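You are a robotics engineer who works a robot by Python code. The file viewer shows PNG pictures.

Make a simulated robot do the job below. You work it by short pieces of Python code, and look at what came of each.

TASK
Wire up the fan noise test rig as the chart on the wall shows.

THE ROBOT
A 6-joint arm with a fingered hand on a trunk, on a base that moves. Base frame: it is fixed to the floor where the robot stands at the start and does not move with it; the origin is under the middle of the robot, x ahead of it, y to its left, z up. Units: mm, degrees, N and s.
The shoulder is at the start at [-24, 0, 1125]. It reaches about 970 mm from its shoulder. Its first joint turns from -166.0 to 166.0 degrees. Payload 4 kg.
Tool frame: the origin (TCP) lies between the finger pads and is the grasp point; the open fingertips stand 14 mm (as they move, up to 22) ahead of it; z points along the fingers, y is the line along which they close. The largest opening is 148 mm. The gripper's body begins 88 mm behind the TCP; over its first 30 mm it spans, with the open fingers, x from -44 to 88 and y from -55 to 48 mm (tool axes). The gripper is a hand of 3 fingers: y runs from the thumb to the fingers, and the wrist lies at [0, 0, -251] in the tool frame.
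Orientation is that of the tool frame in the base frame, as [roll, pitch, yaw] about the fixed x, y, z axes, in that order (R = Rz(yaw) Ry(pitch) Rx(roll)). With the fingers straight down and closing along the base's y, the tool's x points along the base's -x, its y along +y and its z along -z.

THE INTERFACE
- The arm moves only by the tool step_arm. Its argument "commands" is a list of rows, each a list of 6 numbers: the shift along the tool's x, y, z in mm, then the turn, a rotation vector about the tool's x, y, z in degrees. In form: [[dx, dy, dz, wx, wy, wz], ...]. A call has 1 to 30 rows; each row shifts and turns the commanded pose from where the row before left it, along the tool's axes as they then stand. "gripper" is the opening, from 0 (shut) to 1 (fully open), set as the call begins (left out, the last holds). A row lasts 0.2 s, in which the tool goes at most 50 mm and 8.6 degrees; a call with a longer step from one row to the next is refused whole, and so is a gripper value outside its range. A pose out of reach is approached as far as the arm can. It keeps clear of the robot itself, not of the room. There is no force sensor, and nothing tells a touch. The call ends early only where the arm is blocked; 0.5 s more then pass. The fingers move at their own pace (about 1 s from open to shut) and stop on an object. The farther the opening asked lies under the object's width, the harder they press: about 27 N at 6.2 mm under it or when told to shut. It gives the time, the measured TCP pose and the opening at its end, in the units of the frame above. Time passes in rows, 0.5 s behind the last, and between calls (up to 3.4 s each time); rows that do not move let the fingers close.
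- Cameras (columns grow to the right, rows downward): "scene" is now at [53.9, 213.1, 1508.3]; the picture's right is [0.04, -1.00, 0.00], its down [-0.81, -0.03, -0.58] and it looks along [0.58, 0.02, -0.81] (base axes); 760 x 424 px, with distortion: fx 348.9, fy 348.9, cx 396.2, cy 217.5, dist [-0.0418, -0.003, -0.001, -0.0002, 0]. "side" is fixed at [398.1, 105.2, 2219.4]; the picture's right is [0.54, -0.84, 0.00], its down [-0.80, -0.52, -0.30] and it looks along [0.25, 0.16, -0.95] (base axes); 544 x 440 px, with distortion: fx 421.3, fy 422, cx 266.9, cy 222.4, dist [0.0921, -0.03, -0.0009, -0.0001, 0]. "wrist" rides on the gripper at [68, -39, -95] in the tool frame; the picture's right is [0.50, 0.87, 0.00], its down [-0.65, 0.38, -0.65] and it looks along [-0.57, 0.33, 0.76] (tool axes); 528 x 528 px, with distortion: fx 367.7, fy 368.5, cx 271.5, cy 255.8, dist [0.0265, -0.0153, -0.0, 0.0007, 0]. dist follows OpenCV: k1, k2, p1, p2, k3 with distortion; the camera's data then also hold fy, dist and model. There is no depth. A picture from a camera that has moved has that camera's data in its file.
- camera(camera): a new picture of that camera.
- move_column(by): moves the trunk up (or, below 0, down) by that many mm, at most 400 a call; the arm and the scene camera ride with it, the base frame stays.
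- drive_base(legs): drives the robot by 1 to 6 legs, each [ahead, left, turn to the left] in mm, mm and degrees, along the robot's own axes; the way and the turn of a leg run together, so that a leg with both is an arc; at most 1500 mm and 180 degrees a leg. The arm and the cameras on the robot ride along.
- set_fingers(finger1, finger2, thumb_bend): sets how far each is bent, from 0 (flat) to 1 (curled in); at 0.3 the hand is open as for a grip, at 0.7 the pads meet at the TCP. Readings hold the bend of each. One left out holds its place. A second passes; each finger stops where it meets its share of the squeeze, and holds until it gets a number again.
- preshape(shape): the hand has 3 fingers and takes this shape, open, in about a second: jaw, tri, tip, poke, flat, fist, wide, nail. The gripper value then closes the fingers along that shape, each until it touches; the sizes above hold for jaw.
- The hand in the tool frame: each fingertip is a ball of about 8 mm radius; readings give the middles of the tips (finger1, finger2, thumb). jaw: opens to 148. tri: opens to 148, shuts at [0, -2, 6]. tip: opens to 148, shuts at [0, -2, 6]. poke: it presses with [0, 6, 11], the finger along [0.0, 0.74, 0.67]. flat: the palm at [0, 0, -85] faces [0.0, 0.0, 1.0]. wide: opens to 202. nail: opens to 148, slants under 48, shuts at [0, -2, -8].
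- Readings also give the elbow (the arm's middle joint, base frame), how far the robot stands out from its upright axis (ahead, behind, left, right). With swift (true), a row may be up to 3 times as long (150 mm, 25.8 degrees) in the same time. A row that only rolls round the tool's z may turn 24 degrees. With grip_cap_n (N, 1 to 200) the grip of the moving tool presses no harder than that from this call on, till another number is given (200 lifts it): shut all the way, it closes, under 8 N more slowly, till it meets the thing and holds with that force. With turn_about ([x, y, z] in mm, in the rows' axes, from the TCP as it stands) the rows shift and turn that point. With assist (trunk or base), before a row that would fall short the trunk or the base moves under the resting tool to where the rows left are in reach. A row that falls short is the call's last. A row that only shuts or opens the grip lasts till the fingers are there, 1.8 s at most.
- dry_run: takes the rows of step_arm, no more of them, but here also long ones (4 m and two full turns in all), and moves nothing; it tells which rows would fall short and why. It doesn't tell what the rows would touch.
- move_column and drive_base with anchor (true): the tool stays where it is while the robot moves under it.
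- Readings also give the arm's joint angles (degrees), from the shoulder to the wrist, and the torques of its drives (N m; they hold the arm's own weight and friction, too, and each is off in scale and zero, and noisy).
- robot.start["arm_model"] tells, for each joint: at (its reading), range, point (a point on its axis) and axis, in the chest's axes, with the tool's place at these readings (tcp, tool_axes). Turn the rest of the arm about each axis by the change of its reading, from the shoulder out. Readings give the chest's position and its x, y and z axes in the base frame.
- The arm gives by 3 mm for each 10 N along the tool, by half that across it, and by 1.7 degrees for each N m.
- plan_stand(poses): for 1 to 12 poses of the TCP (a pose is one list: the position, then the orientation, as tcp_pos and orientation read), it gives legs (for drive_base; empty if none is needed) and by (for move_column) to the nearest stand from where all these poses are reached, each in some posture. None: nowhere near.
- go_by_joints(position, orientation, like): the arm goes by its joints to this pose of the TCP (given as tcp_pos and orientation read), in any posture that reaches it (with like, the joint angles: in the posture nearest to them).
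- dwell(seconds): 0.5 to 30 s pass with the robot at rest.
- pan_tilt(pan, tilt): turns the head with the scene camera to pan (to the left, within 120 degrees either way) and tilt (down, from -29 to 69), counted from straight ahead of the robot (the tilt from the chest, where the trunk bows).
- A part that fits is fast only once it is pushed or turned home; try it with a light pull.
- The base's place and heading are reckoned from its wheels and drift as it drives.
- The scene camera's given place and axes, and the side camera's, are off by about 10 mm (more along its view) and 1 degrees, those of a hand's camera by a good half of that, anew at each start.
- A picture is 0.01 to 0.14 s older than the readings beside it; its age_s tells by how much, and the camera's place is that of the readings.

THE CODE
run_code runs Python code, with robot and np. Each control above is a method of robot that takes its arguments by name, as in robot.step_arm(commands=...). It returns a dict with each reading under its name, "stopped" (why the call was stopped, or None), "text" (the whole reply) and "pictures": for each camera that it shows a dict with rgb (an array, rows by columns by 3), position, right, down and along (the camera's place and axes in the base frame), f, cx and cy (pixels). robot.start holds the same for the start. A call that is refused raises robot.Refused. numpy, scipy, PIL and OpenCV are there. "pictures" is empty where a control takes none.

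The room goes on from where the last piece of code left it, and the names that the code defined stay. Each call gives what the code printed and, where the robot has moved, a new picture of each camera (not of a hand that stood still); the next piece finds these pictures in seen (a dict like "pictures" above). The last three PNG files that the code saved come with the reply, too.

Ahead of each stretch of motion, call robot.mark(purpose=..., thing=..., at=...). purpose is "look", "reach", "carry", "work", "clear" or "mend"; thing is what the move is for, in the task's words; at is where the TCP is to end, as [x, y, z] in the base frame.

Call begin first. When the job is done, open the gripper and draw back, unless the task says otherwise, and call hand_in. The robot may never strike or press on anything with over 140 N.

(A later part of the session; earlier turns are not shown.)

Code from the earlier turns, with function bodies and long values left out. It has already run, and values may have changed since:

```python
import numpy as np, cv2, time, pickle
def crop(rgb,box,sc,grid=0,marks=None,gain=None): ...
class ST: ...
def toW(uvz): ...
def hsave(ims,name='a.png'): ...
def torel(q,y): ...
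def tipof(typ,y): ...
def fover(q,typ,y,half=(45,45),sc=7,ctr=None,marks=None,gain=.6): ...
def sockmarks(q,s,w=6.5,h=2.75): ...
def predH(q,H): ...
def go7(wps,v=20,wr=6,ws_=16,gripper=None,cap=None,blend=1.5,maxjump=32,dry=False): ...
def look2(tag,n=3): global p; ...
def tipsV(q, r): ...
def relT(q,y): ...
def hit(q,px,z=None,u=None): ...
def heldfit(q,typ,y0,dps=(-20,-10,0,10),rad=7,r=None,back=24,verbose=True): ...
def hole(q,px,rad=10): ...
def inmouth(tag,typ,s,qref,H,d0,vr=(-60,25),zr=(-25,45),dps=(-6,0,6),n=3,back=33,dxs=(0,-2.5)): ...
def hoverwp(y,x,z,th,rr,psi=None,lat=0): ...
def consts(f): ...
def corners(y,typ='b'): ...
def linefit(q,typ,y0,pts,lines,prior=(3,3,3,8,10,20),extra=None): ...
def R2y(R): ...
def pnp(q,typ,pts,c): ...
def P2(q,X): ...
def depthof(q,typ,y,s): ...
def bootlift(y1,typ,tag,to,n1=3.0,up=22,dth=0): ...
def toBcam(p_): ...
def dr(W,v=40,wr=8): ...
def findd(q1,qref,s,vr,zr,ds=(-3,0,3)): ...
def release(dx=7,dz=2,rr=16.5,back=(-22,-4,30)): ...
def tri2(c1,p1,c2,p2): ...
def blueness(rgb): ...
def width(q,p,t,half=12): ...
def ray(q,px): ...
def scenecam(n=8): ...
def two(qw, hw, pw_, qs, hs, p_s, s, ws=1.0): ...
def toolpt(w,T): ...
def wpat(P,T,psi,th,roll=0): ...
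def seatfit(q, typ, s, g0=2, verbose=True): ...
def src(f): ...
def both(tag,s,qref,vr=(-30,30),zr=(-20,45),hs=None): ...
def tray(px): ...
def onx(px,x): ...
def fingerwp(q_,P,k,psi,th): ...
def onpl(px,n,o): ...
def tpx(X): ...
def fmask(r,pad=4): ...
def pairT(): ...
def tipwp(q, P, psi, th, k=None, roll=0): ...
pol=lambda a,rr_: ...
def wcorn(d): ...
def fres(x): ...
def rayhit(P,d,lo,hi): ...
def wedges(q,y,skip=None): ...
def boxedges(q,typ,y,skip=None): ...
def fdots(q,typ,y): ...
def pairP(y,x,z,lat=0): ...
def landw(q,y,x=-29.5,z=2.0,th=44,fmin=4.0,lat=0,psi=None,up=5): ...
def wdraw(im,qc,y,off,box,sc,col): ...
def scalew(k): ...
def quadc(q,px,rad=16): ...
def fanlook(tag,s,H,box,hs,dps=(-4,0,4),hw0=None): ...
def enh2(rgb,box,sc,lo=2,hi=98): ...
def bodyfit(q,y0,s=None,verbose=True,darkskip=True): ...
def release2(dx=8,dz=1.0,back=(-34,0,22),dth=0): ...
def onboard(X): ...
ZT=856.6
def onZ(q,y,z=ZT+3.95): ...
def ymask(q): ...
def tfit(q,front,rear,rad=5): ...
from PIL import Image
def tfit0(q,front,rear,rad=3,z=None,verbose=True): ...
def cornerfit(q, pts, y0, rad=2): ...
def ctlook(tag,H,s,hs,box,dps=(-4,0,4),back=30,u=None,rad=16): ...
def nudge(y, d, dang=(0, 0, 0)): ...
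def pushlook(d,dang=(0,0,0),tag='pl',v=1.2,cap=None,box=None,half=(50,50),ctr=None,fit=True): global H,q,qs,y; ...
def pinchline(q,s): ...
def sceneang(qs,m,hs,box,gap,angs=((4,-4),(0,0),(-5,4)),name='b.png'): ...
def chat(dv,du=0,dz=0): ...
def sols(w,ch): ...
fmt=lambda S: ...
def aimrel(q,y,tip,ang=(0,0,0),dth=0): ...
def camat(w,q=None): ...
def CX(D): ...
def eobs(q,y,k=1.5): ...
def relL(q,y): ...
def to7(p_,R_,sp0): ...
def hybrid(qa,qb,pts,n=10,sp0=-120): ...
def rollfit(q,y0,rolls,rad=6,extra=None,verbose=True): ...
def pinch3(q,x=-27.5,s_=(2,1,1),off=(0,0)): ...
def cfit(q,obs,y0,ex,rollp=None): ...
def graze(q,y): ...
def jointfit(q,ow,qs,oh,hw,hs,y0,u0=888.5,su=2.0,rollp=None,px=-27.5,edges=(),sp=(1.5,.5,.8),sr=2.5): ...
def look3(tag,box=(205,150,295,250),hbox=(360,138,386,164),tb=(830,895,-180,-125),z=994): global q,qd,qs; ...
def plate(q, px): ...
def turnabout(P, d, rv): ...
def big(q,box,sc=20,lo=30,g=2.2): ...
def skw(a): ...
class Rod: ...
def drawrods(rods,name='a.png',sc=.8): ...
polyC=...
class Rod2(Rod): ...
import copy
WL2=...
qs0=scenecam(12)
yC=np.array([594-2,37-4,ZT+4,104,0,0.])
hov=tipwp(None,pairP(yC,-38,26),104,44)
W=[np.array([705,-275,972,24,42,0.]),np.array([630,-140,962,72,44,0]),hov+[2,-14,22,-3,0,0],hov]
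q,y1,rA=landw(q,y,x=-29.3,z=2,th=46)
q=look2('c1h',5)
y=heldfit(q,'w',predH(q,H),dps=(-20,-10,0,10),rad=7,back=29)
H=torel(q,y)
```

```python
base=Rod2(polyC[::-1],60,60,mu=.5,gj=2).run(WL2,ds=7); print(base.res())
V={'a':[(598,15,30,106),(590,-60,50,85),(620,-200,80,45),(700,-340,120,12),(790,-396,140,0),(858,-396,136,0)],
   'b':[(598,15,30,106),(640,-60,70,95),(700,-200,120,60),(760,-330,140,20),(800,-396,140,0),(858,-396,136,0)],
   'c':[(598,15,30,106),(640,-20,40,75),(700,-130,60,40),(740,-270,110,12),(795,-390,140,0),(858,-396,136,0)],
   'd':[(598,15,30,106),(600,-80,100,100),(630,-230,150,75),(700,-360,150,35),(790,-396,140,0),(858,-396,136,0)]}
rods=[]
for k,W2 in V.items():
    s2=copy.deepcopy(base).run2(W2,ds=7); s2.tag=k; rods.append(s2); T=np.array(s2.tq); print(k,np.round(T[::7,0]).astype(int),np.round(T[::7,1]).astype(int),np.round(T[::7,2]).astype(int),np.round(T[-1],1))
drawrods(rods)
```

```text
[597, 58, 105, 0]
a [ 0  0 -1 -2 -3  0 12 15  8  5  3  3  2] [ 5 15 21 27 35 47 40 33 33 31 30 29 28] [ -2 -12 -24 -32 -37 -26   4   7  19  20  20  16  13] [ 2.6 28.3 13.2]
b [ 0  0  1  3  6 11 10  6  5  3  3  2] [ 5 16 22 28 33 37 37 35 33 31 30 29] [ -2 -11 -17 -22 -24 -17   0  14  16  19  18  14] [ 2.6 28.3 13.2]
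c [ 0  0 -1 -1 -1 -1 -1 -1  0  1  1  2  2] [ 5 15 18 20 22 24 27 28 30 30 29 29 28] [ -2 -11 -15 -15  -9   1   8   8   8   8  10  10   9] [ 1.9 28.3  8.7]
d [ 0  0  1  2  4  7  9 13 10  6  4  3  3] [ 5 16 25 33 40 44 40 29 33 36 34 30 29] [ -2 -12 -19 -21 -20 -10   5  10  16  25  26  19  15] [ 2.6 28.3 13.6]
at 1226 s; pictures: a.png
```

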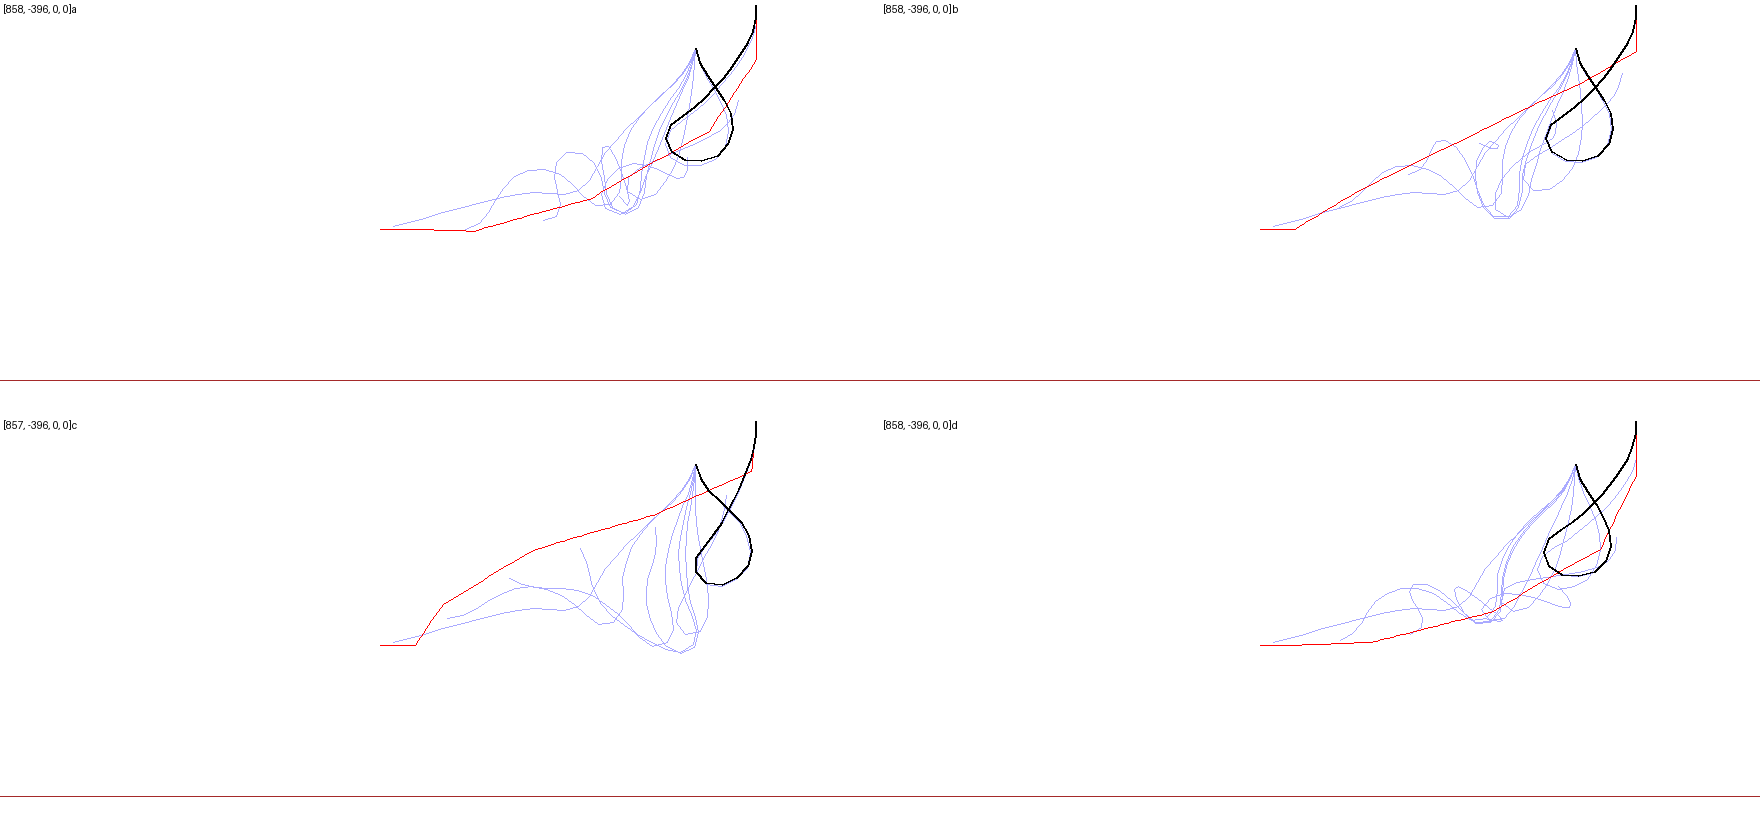

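```python
W=[np.array([625,-32,920,76,46,0.]),np.array([668,-138,952,40,46,0]),np.array([718,-278,990,12,46,0]),np.array([780,-385,1012,1,46,0]),np.array([806,-395,1012,0,46,0])]
go7(W,v=[14,22,24,20,10],wr=5.5,dry=True)
hsW=hole(qs0,(458.8,123.8),3); hsBr=hole(qs0,(416.4,134.8),3); hsS=hole(qs0,(486.7,156.6),3); print(hsW,hsBr,hsS)
robot.mark(purpose="carry", thing=ST.thing, at=list(np.round(toW(W[-1][:3]),0)))
r=go7(W,v=[14,22,24,20,10],wr=5.5)
q=look2('c1s',5); y=heldfit(q,'w',predH(q,H),dps=(-10,0,10,20,30),rad=7,back=29); H=torel(q,y)
hsave([crop(q['rgb'],(120,70,320,270),4,grid=20),fover(q,'w',y,half=(50,50),sc=8)],'a.png')
```

```text
dry 29 0.0 4.4 [[16, 17, 97, -140, -85, -139], [20, 13, 103, -132, -79, -133], [24, 9, 108, -125, -71, -127], [29, 7, 109, -120, -66, -119], [33, 5, 110, -116, -59, -111], [36, 7, 105, -115, -54, -102], [39, 10, 98, -117, -49, -90], [40, 15, 88, -121, -48, -81], [41, 22, 76, -126, -48, -70], [40, 27, 66, -130, -48, -63]] [  40.   28.    0.   65. -131.  -49.  -62.]
[458.91 124.01] [416.4  134.96] [486.8  156.53]
t 1232.0 29 rows; at [ 806. -395. 1012.   -0.   46.    0.] -120.0 err [ 0.68 -1.17 -1.82  0.32 -0.2  -0.1 ] q [40.1, 28.2, 0.0, 64.1, -131.4, -48.9, -62.2]
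flat [ 847.16 -394.96  996.2     0.05    3.3    -9.39] +- [0.51 0.45 0.62 0.81 1.21 0.52] n 78 med 0.09
score 41.6 [[-30.2, -7.5, 2.3], [-28.7, 7.5, 3.2], [-77.2, -3.4, 17.5]] th_eff 42.7
at 1232 s; pictures: scene, wrist, side, a.png
```

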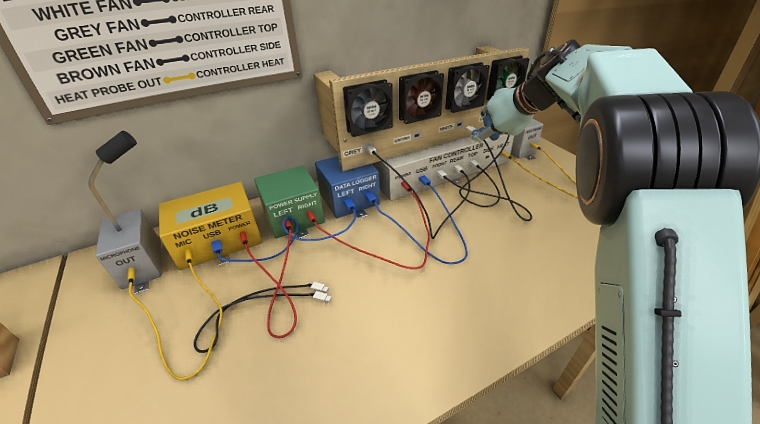

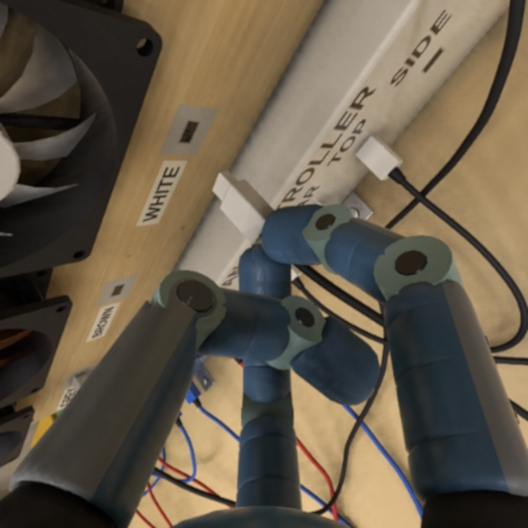

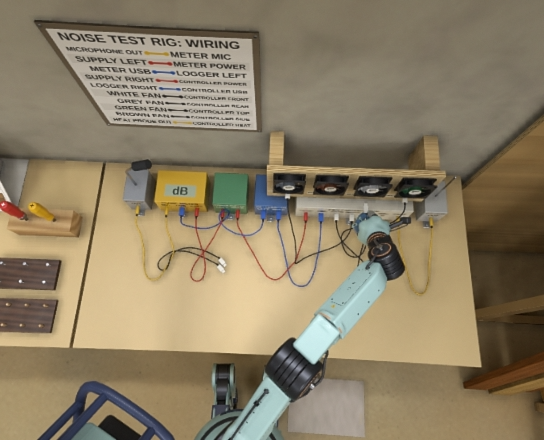

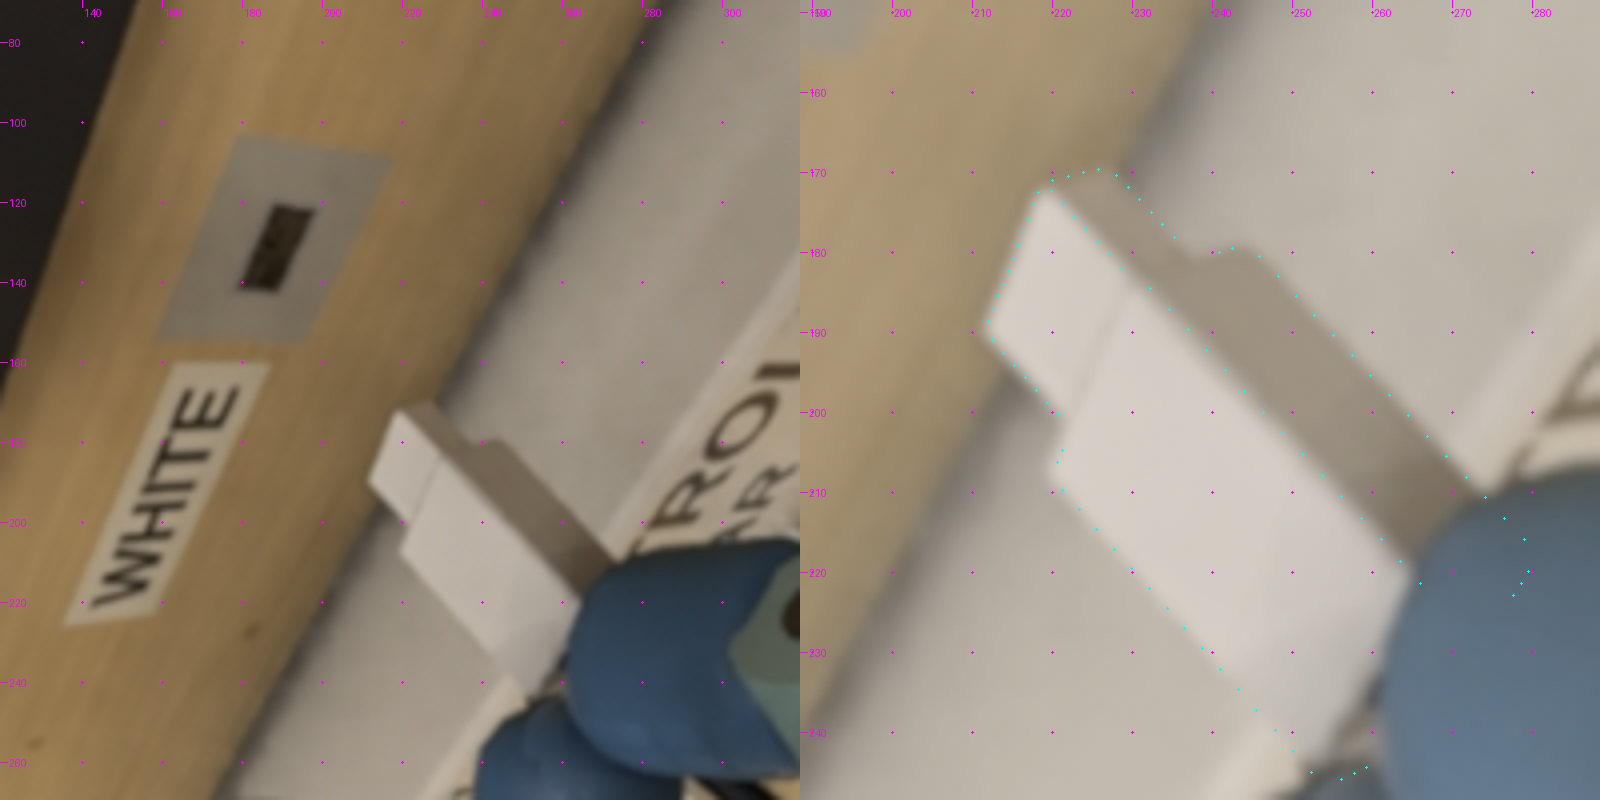

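```python
h,n=quadc(q,(188.3,131.6),16); print(h,n)
for u_ in (887,889,891,893):
    s=hit(q,h,u=u_); C=np.array([hit(q,p_,u=u_) for p_ in [(179,103),(218,108.5),(196.3,155.3),(158.3,154.8)]]); print(u_,np.round(s,1),np.round(C[:,1:]-s[1:],1).tolist())
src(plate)
s=hit(q,h,u=890); hs=hsW; ST.box=(448,113,475,138)
w=aimrel(q,y,s+[-11,0,0.3],(0,1.5,0)); print(w)
r=go7([w],v=6,wr=3)
q=look2('wf9',5); y=heldfit(q,'w',predH(q,H),dps=(-4,0,4),rad=4,back=29); H=torel(q,y); qs=scenecam(10); qsb=toBcam(qs)
fover(q,'w',y,half=(55,55),sc=8,ctr=(215,180),marks=sockmarks(q,s,5.6,2.8),gain=.8).save('a.png')
```

```text
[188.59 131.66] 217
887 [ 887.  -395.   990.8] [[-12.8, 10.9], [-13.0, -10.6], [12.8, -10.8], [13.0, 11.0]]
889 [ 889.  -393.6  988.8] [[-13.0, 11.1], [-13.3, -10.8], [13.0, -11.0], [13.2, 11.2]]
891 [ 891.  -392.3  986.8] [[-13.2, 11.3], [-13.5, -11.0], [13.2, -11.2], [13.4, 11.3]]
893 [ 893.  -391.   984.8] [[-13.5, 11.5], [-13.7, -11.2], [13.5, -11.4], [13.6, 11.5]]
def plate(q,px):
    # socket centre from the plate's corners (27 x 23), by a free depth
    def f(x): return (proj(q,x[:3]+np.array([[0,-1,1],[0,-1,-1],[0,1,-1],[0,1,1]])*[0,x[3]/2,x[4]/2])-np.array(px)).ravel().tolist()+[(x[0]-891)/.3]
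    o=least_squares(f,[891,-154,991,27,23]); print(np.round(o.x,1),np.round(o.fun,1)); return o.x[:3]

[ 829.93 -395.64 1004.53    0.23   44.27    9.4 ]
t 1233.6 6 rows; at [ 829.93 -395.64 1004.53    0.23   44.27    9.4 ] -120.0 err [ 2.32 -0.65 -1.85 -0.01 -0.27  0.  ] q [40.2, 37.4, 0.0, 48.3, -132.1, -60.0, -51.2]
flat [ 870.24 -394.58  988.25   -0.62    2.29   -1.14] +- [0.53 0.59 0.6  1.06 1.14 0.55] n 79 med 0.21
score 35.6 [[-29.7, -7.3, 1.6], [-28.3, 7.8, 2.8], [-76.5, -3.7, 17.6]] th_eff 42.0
at 1234 s; pictures: scene, wrist, side, a.png
```

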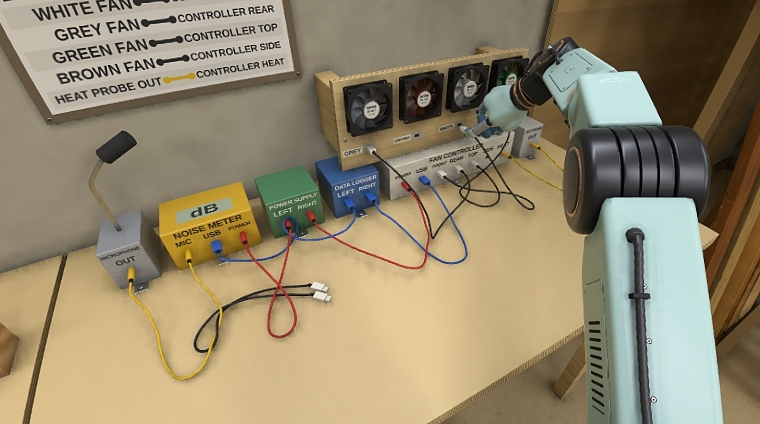

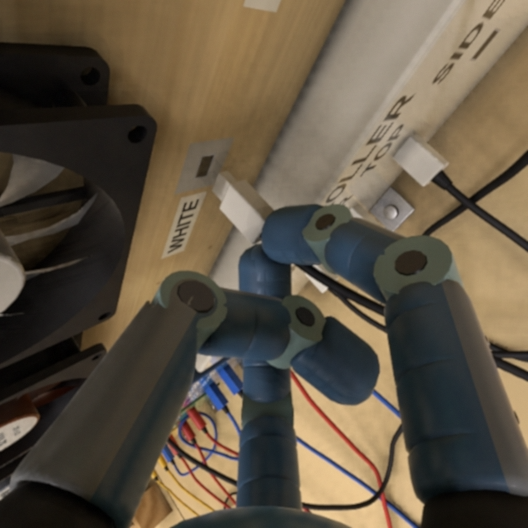

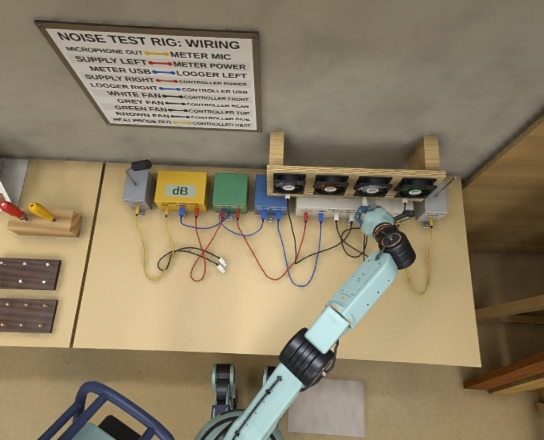

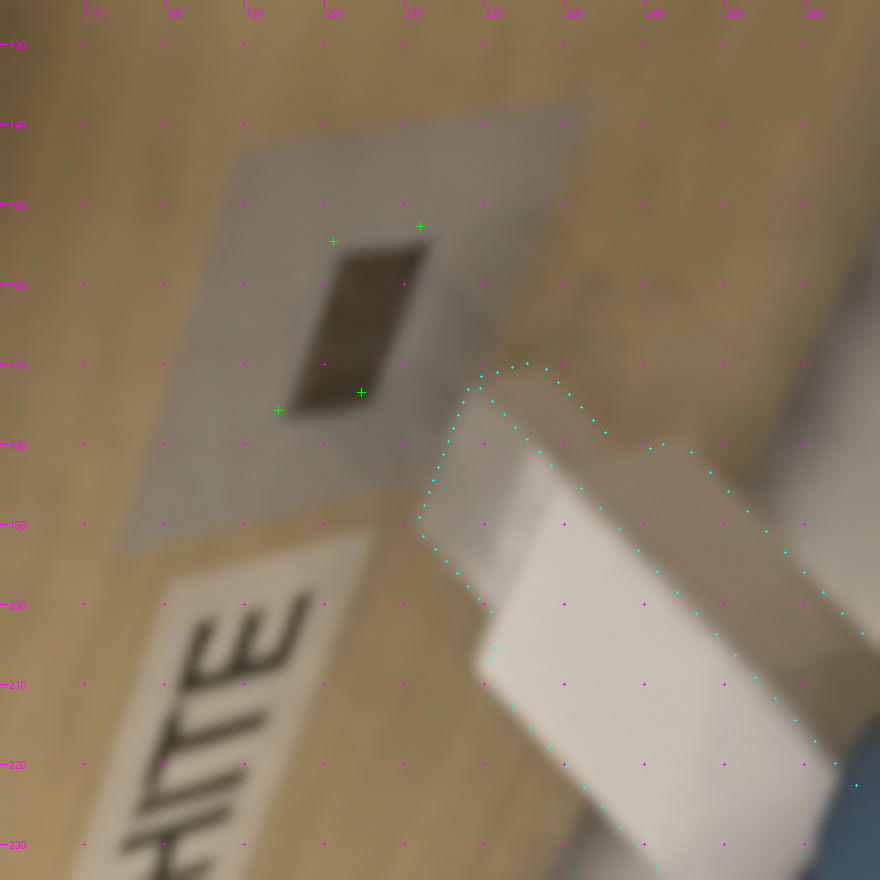

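```python
h,n=quadc(q,(204.3,165.7),16); print(h,n,'cam',q['position'])
ims=[]; bx=(454,117,474,134)
for u_ in (888,890,892):
    s=hit(q,h,u=u_); print(u_,np.round(s,2),np.round(tipof('w',y)-s,2))
    ims.append(wdraw(crop(qs['rgb'],bx,31,grid=5,gain=1.0),qsb,y,hs-P2(qsb,s),bx,31,(255,0,0)))
hsave(ims,'a.png'); print(hole(qs,hsBr,3)-hsBr)
print(np.round(tipsV(q,ST.r)))
```

```text
[204.26 165.78] 204 cam [ 800.45 -487.35 1084.02]
888 [ 888.   -394.21  989.06] [-9.4  -0.46 -0.47]
890 [ 890.   -392.08  986.89] [-11.4   -2.59   1.7 ]
892 [ 892.   -389.95  984.72] [-13.4   -4.72   3.87]
[-0.   -0.01]
[[ 840. -401.  989.]
 [ 842. -386.  990.]
 [ 793. -397. 1003.]]
at 1234 s; pictures: a.png
```

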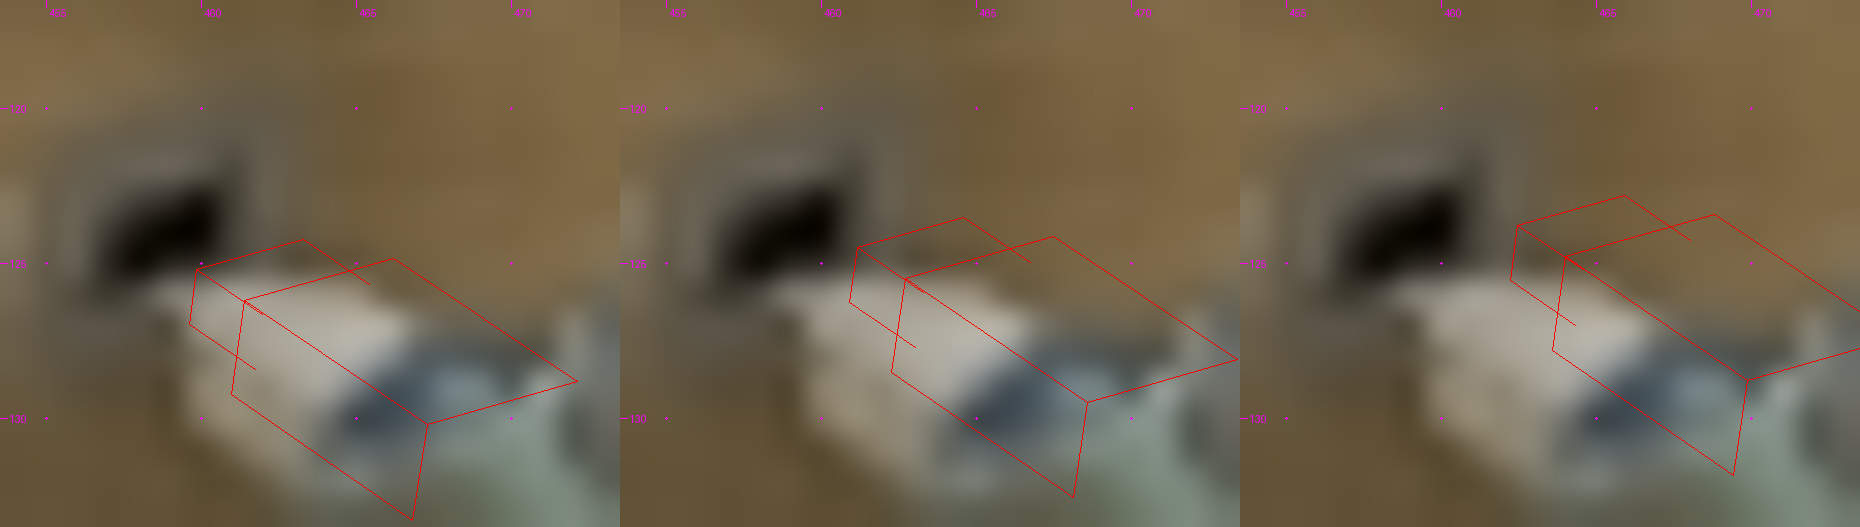

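```python
ims=[]; bx=(454,119,471,135)
for u_ in (884,885.3,886.6):
    s=hit(q,h,u=u_); print(u_,np.round(s,2),np.round(tipof('w',y)-s,2))
    ims.append(wdraw(crop(qs['rgb'],bx,36,grid=5,gain=1.0),qsb,y,hs-P2(qsb,s),bx,36,(255,0,0)))
hsave(ims,'a.png')
a=np.array(crop(q['rgb'],(165,125,275,235),8,grid=10,gain=1.0)).astype(float); Image.fromarray(np.clip((a-60)*2.6,0,255).astype(np.uint8)).save('b.png')
```

```text
884 [ 884.   -398.46  993.39] [-5.4   3.79 -4.81]
885.3 [ 885.3  -397.08  991.98] [-6.7   2.41 -3.4 ]
886.6 [ 886.6  -395.7   990.57] [-8.    1.03 -1.99]
at 1234 s; pictures: a.png, b.png
```

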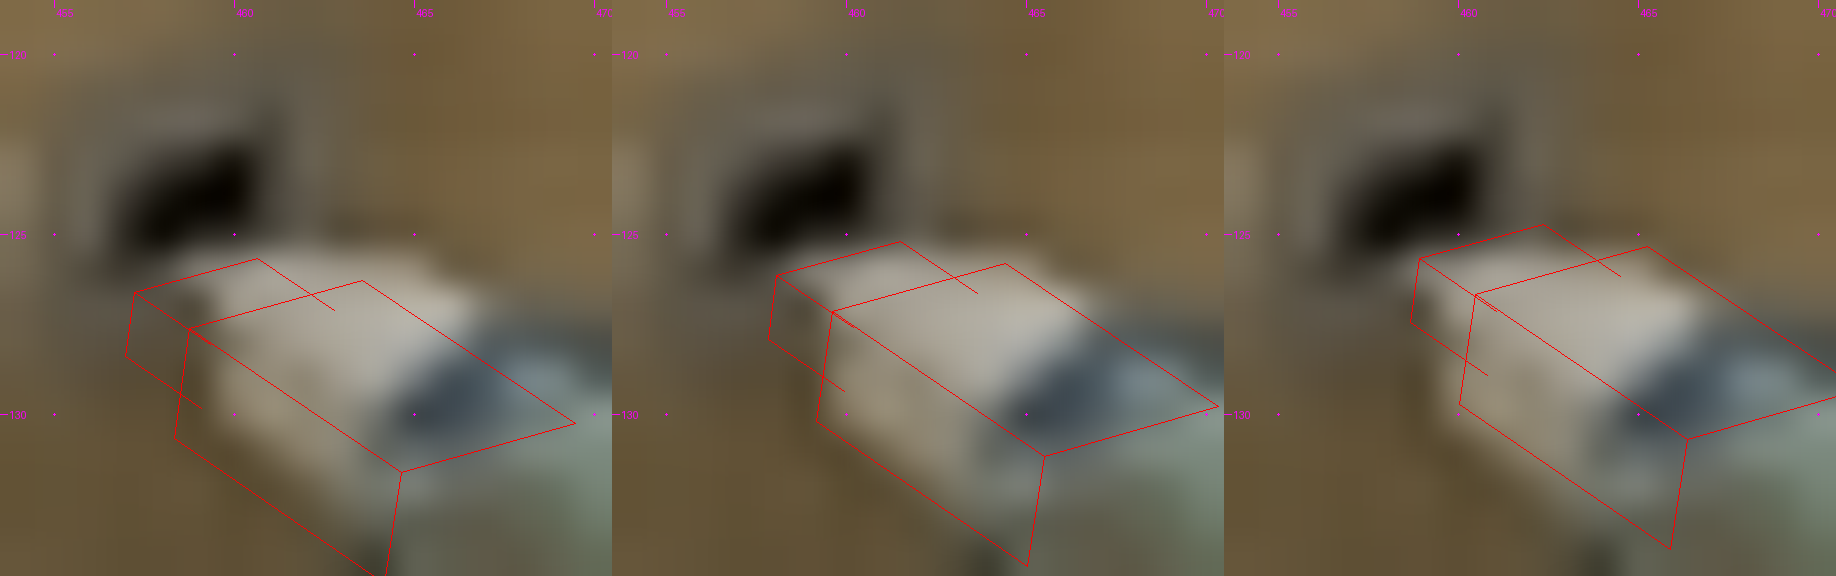

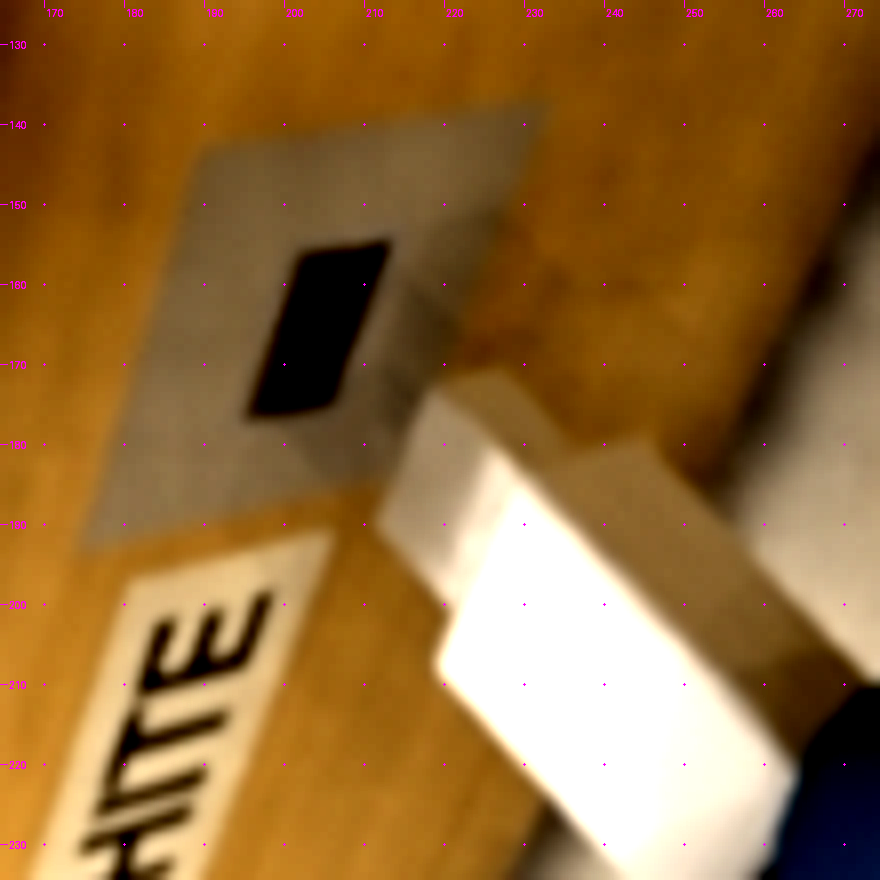

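```python
s=hit(q,h,u=885.65); d=s+[-2.6,0,0.2]-tipof('w',y); print(d)
r=go7([nudge(y,d,(0.4,0,1.0))],v=2.5,wr=2); rB=r
q=look2('wf2',6); y=heldfit(q,'w',predH(q,H),dps=(-3,0,3),rad=3,back=29); H=torel(q,y); qs=scenecam(10); qsb=toBcam(qs)
print(tipof('w',y)-s); bx=(453,117,473,137)
hsave([fover(q,'w',y,half=(40,40),sc=10,ctr=(222,187),marks=sockmarks(q,s,5.6,2.8),gain=.8),wdraw(crop(qs['rgb'],bx,40,grid=5,gain=1.0),qsb,y,hs-P2(qsb,s),bx,40,(255,0,0))],'a.png')
```

```text
[ 4.45 -2.04  3.22]
t 1234.9 4 rows; at [ 834.4  -398.25 1007.72    0.63   44.27   10.4 ] -120.0 err [ 1.15 -1.43  0.03  0.09 -0.17 -0.1 ] q [40.5, 39.6, 0.0, 43.6, -132.2, -62.7, -49.4]
flat [ 874.91 -397.37  992.59    0.96    1.16   -0.12] +- [0.42 0.5  0.48 0.89 0.92 0.51] n 79 med 0.21
score 35.7 [[-30.5, -7.2, 1.0], [-28.8, 7.8, 2.2], [-77.5, -2.7, 16.0]] th_eff 43.1
[-2.37 -0.52  1.16]
at 1235 s; pictures: scene, wrist, side, a.png
```

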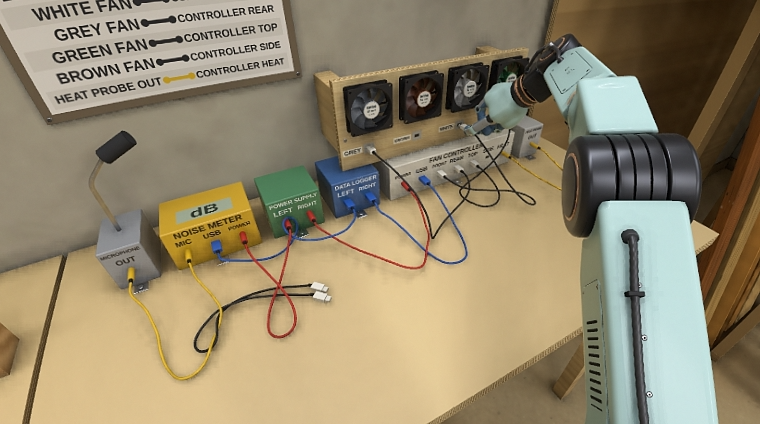

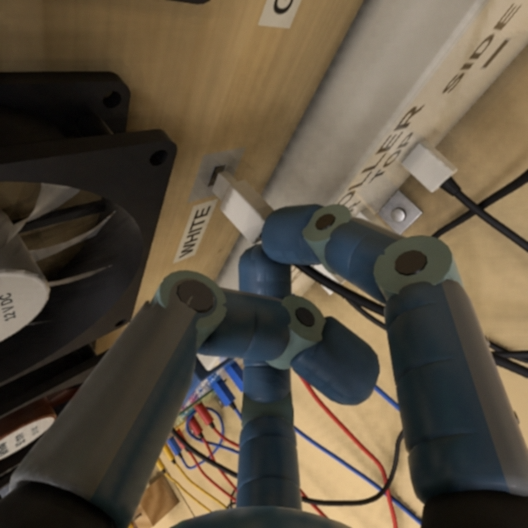

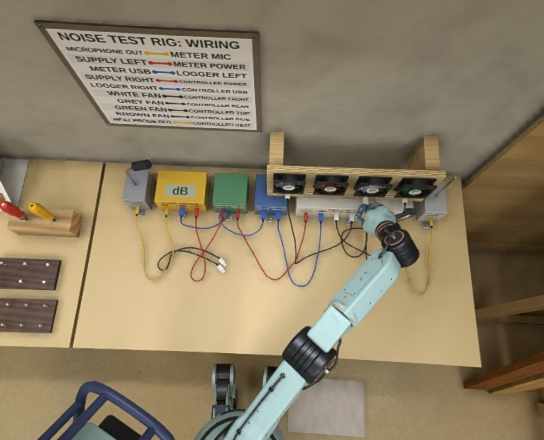

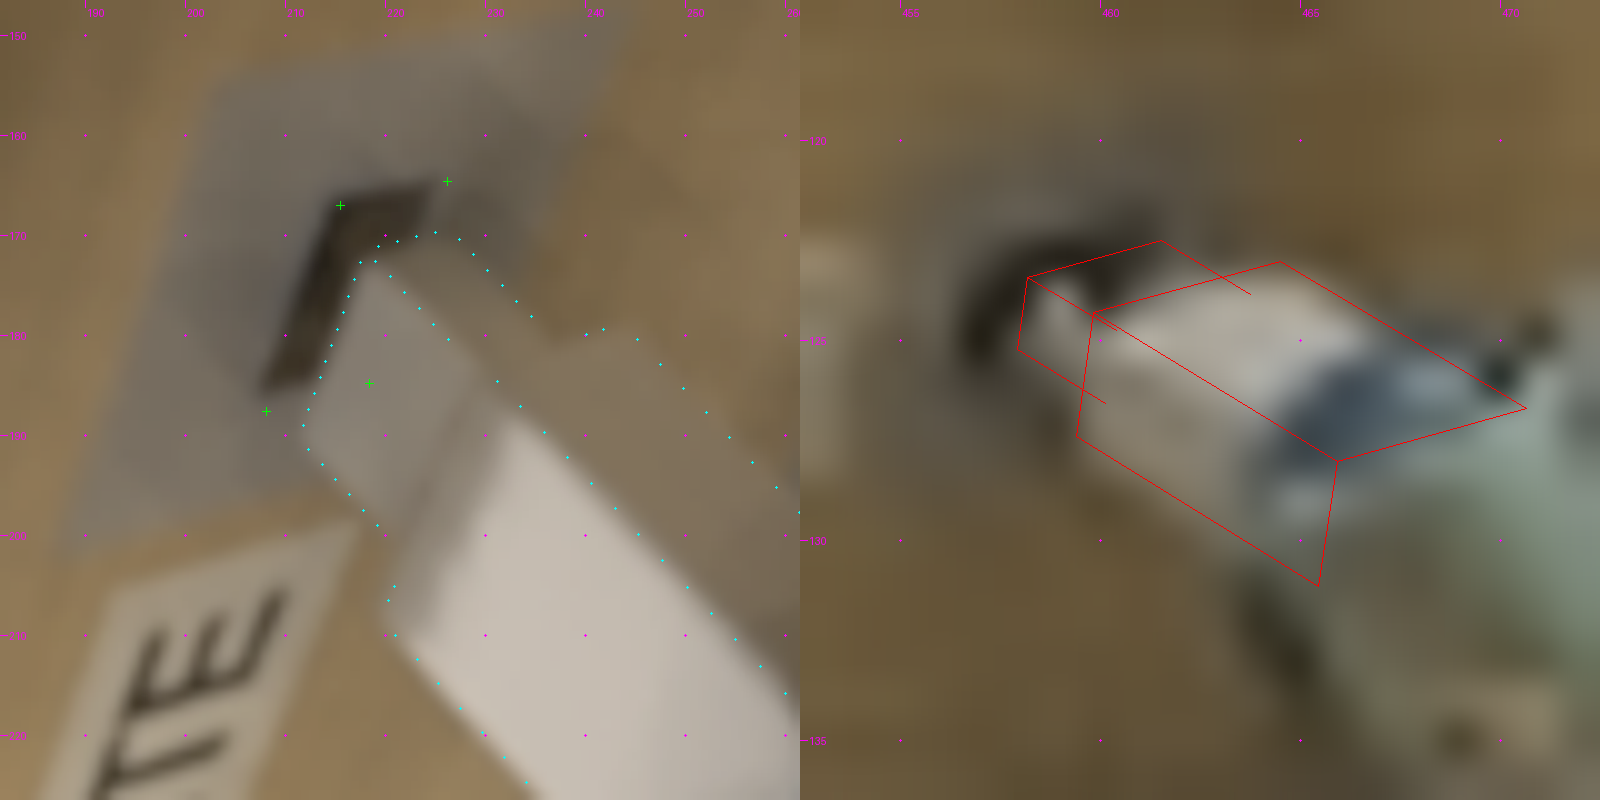

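```python
h=np.array([216.1,175.5]); ims=[]; bx=(454,119,471,135)
for u_ in (885,885.8,886.6):
    s=hit(q,h,u=u_); print(u_,np.round(s,2),np.round(tipof('w',y)-s,2))
    ims.append(wdraw(crop(qs['rgb'],bx,36,grid=5,gain=1.0),qsb,y,hs-P2(qsb,s),bx,36,(255,0,0)))
hsave(ims,'a.png')
go7([ST.w+[22,0,2,0,0,0]],v=4,dry=True); P=dr([ST.w+[22,0,2,0,0,0]],v=4)
```

```text
885 [ 885.   -398.11  993.11] [-1.72  0.88 -0.35]
885.8 [ 885.8  -397.16  992.17] [-2.52 -0.07  0.59]
886.6 [ 886.6  -396.21  991.24] [-3.32 -1.02  1.53]
dry 7 0.0 2.2 [[40, 39, 44, -132, -62, -49], [40, 40, 42, -133, -63, -49], [40, 41, 41, -133, -63, -48], [40, 42, 39, -133, -64, -47], [40, 43, 37, -134, -64, -46], [39, 44, 35, -134, -65, -45], [39, 45, 33, -135, -65, -44]] [  39.   45.    0.   33. -135.  -65.  -44.]
7 [0.  2.1] q1 min 39.0 every row is in reach
at 1235 s; pictures: scene, wrist, side, a.png
```

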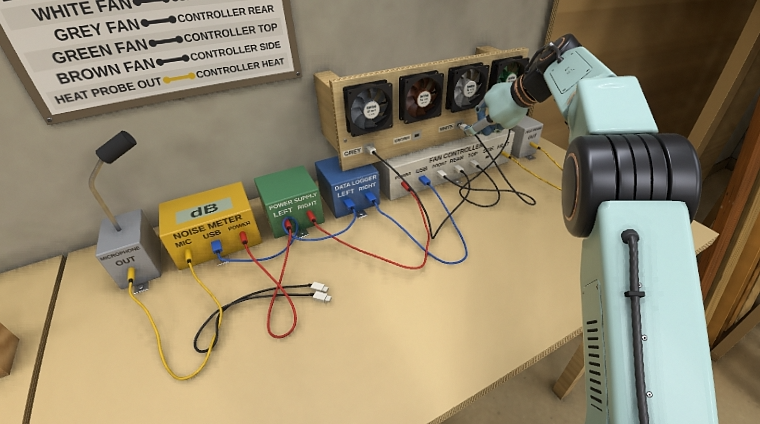

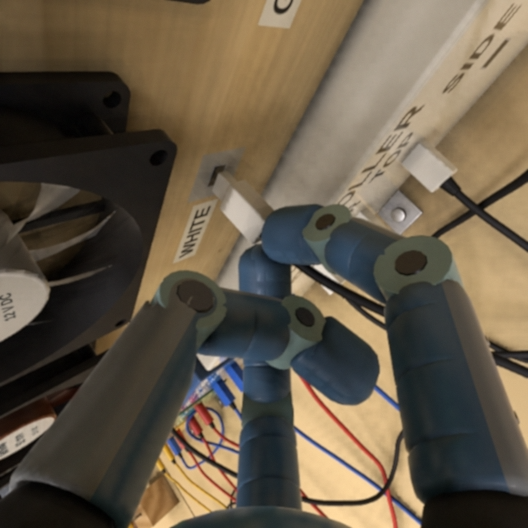

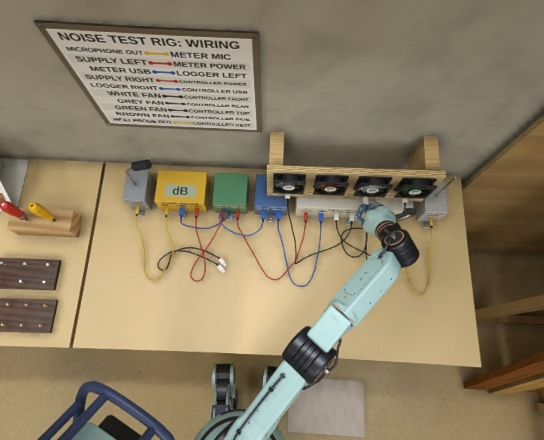

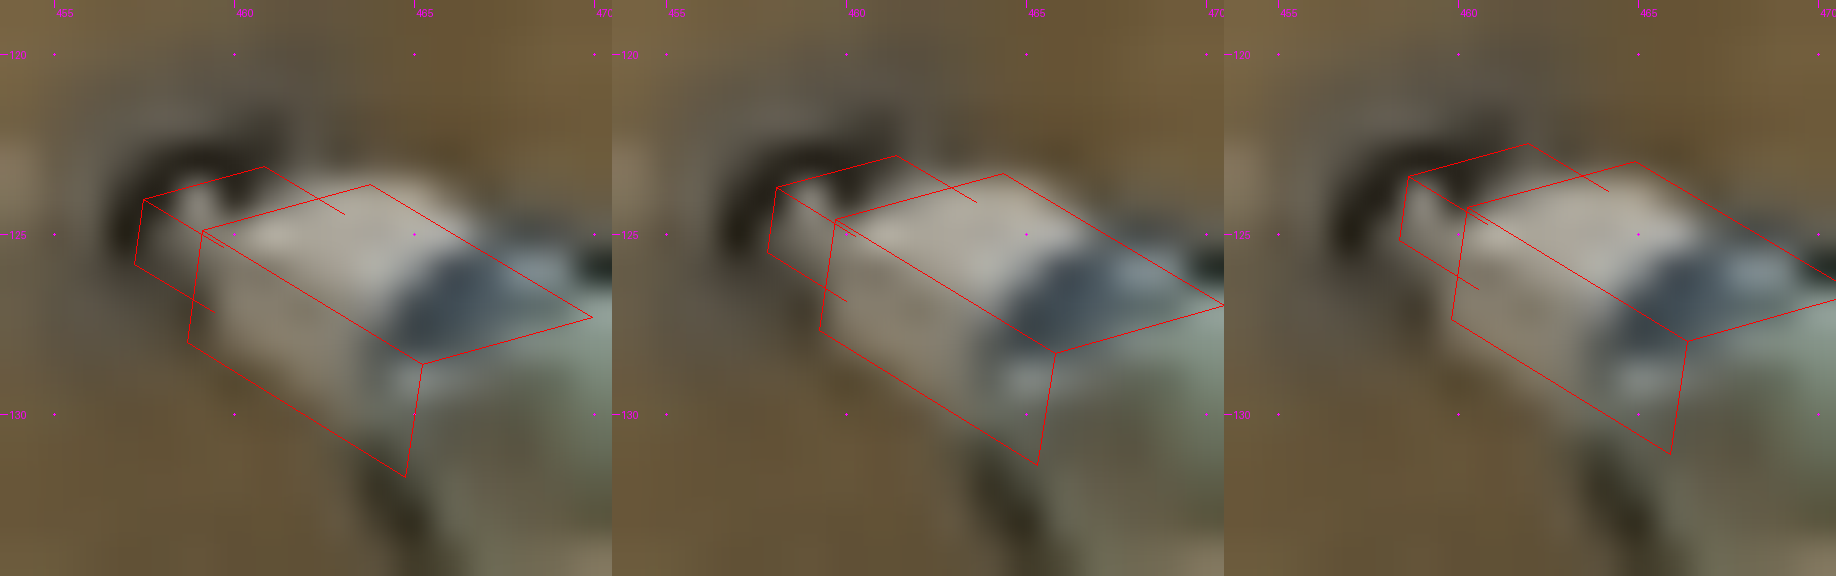

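```python
s=hit(q,h,u=885.9)
robot.mark(purpose="work", thing=ST.thing, at=list(np.round(toW(ST.w[:3]+[18,0,1]),0)))
r=pushlook((5.5,0.1,-0.3),tag='wfp1',cap=20)
```

```text
t 1236.3 6 rows; at [ 839.9  -398.15 1007.42    0.63   44.27   10.4 ] -120.0 err [-0.97 -0.16 -1.47  0.09 -0.17 -0.1 ] q [40.2, 40.5, 0.0, 42.1, -132.6, -62.9, -48.5]
F [ 1.8 -0.3  0.1] [[6.1, 2.7, 1.4], [-8.0, 3.3, 2.5]]
[ 878.6 -394.5  991.3    4.3   -1.6   -2. ] [[-29.2, -5.0, -0.4], [-28.0, 9.0, 1.5]] body-socket [-7.3  2.5 -0.8]
at 1236 s; pictures: scene, wrist, side, a.png
```

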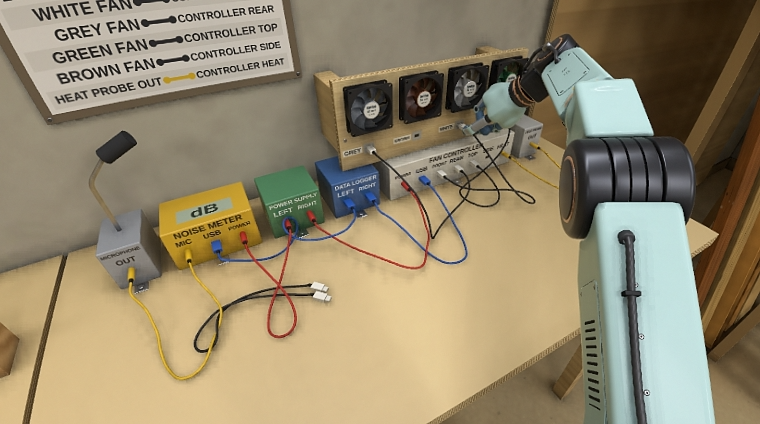

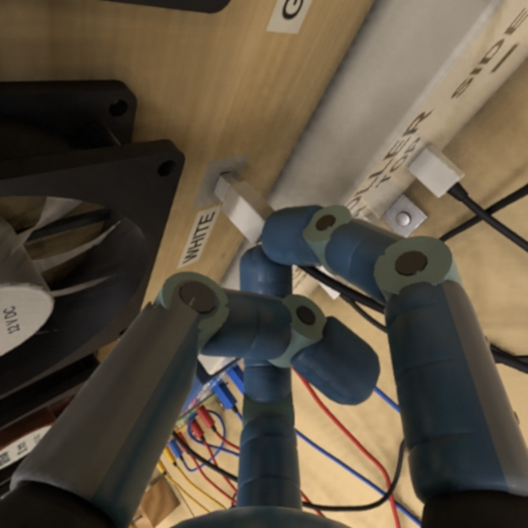

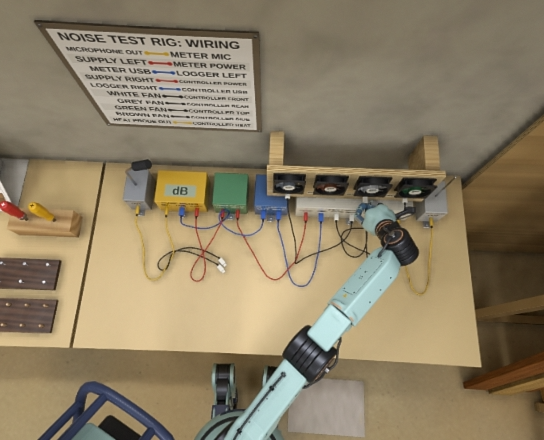

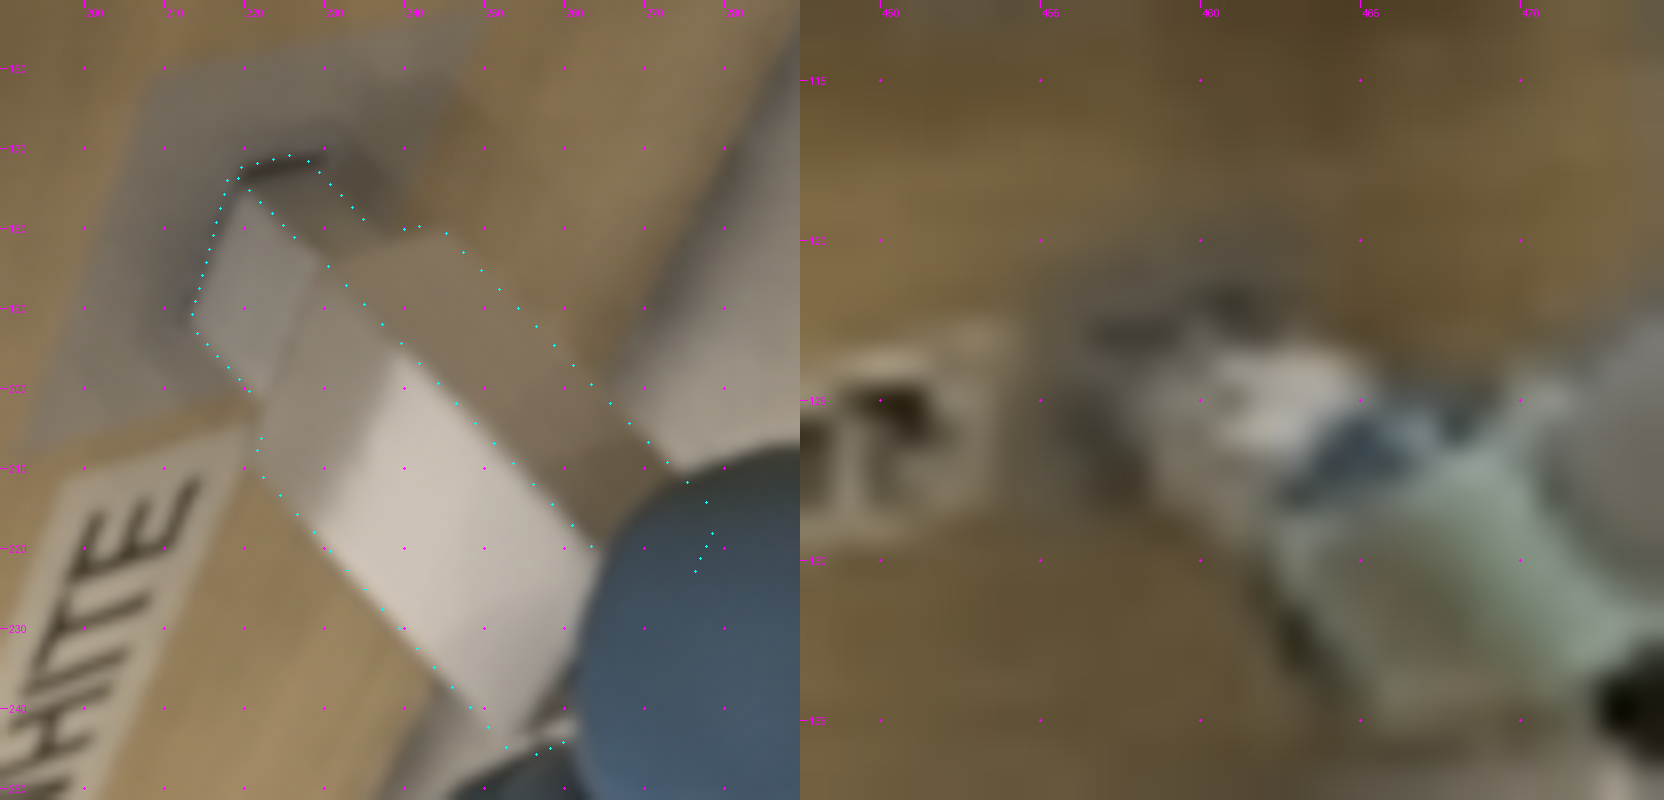

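```python
r=pushlook((5,-0.6,0.6),tag='wfp2')
```

```text
t 1238.0 6 rows; at [ 844.9  -398.75 1008.02    0.63   44.27   10.4 ] -120.0 err [-2.33 -2.68 -0.56  0.19 -0.27  0.1 ] q [40.1, 42.1, 0.0, 39.0, -133.3, -64.0, -47.2]
F [ 8.5 -0.9 -0.3] [[6.9, 4.1, 1.5], [-7.0, 5.1, 2.0]]
[ 878.  -397.6  992.6    0.9    6.8   -4.4] [[-27.0, -7.1, 2.2], [-27.2, 6.6, 4.8]] body-socket [-7.9 -0.6  0.5]
at 1238 s; pictures: scene, wrist, side, a.png
```

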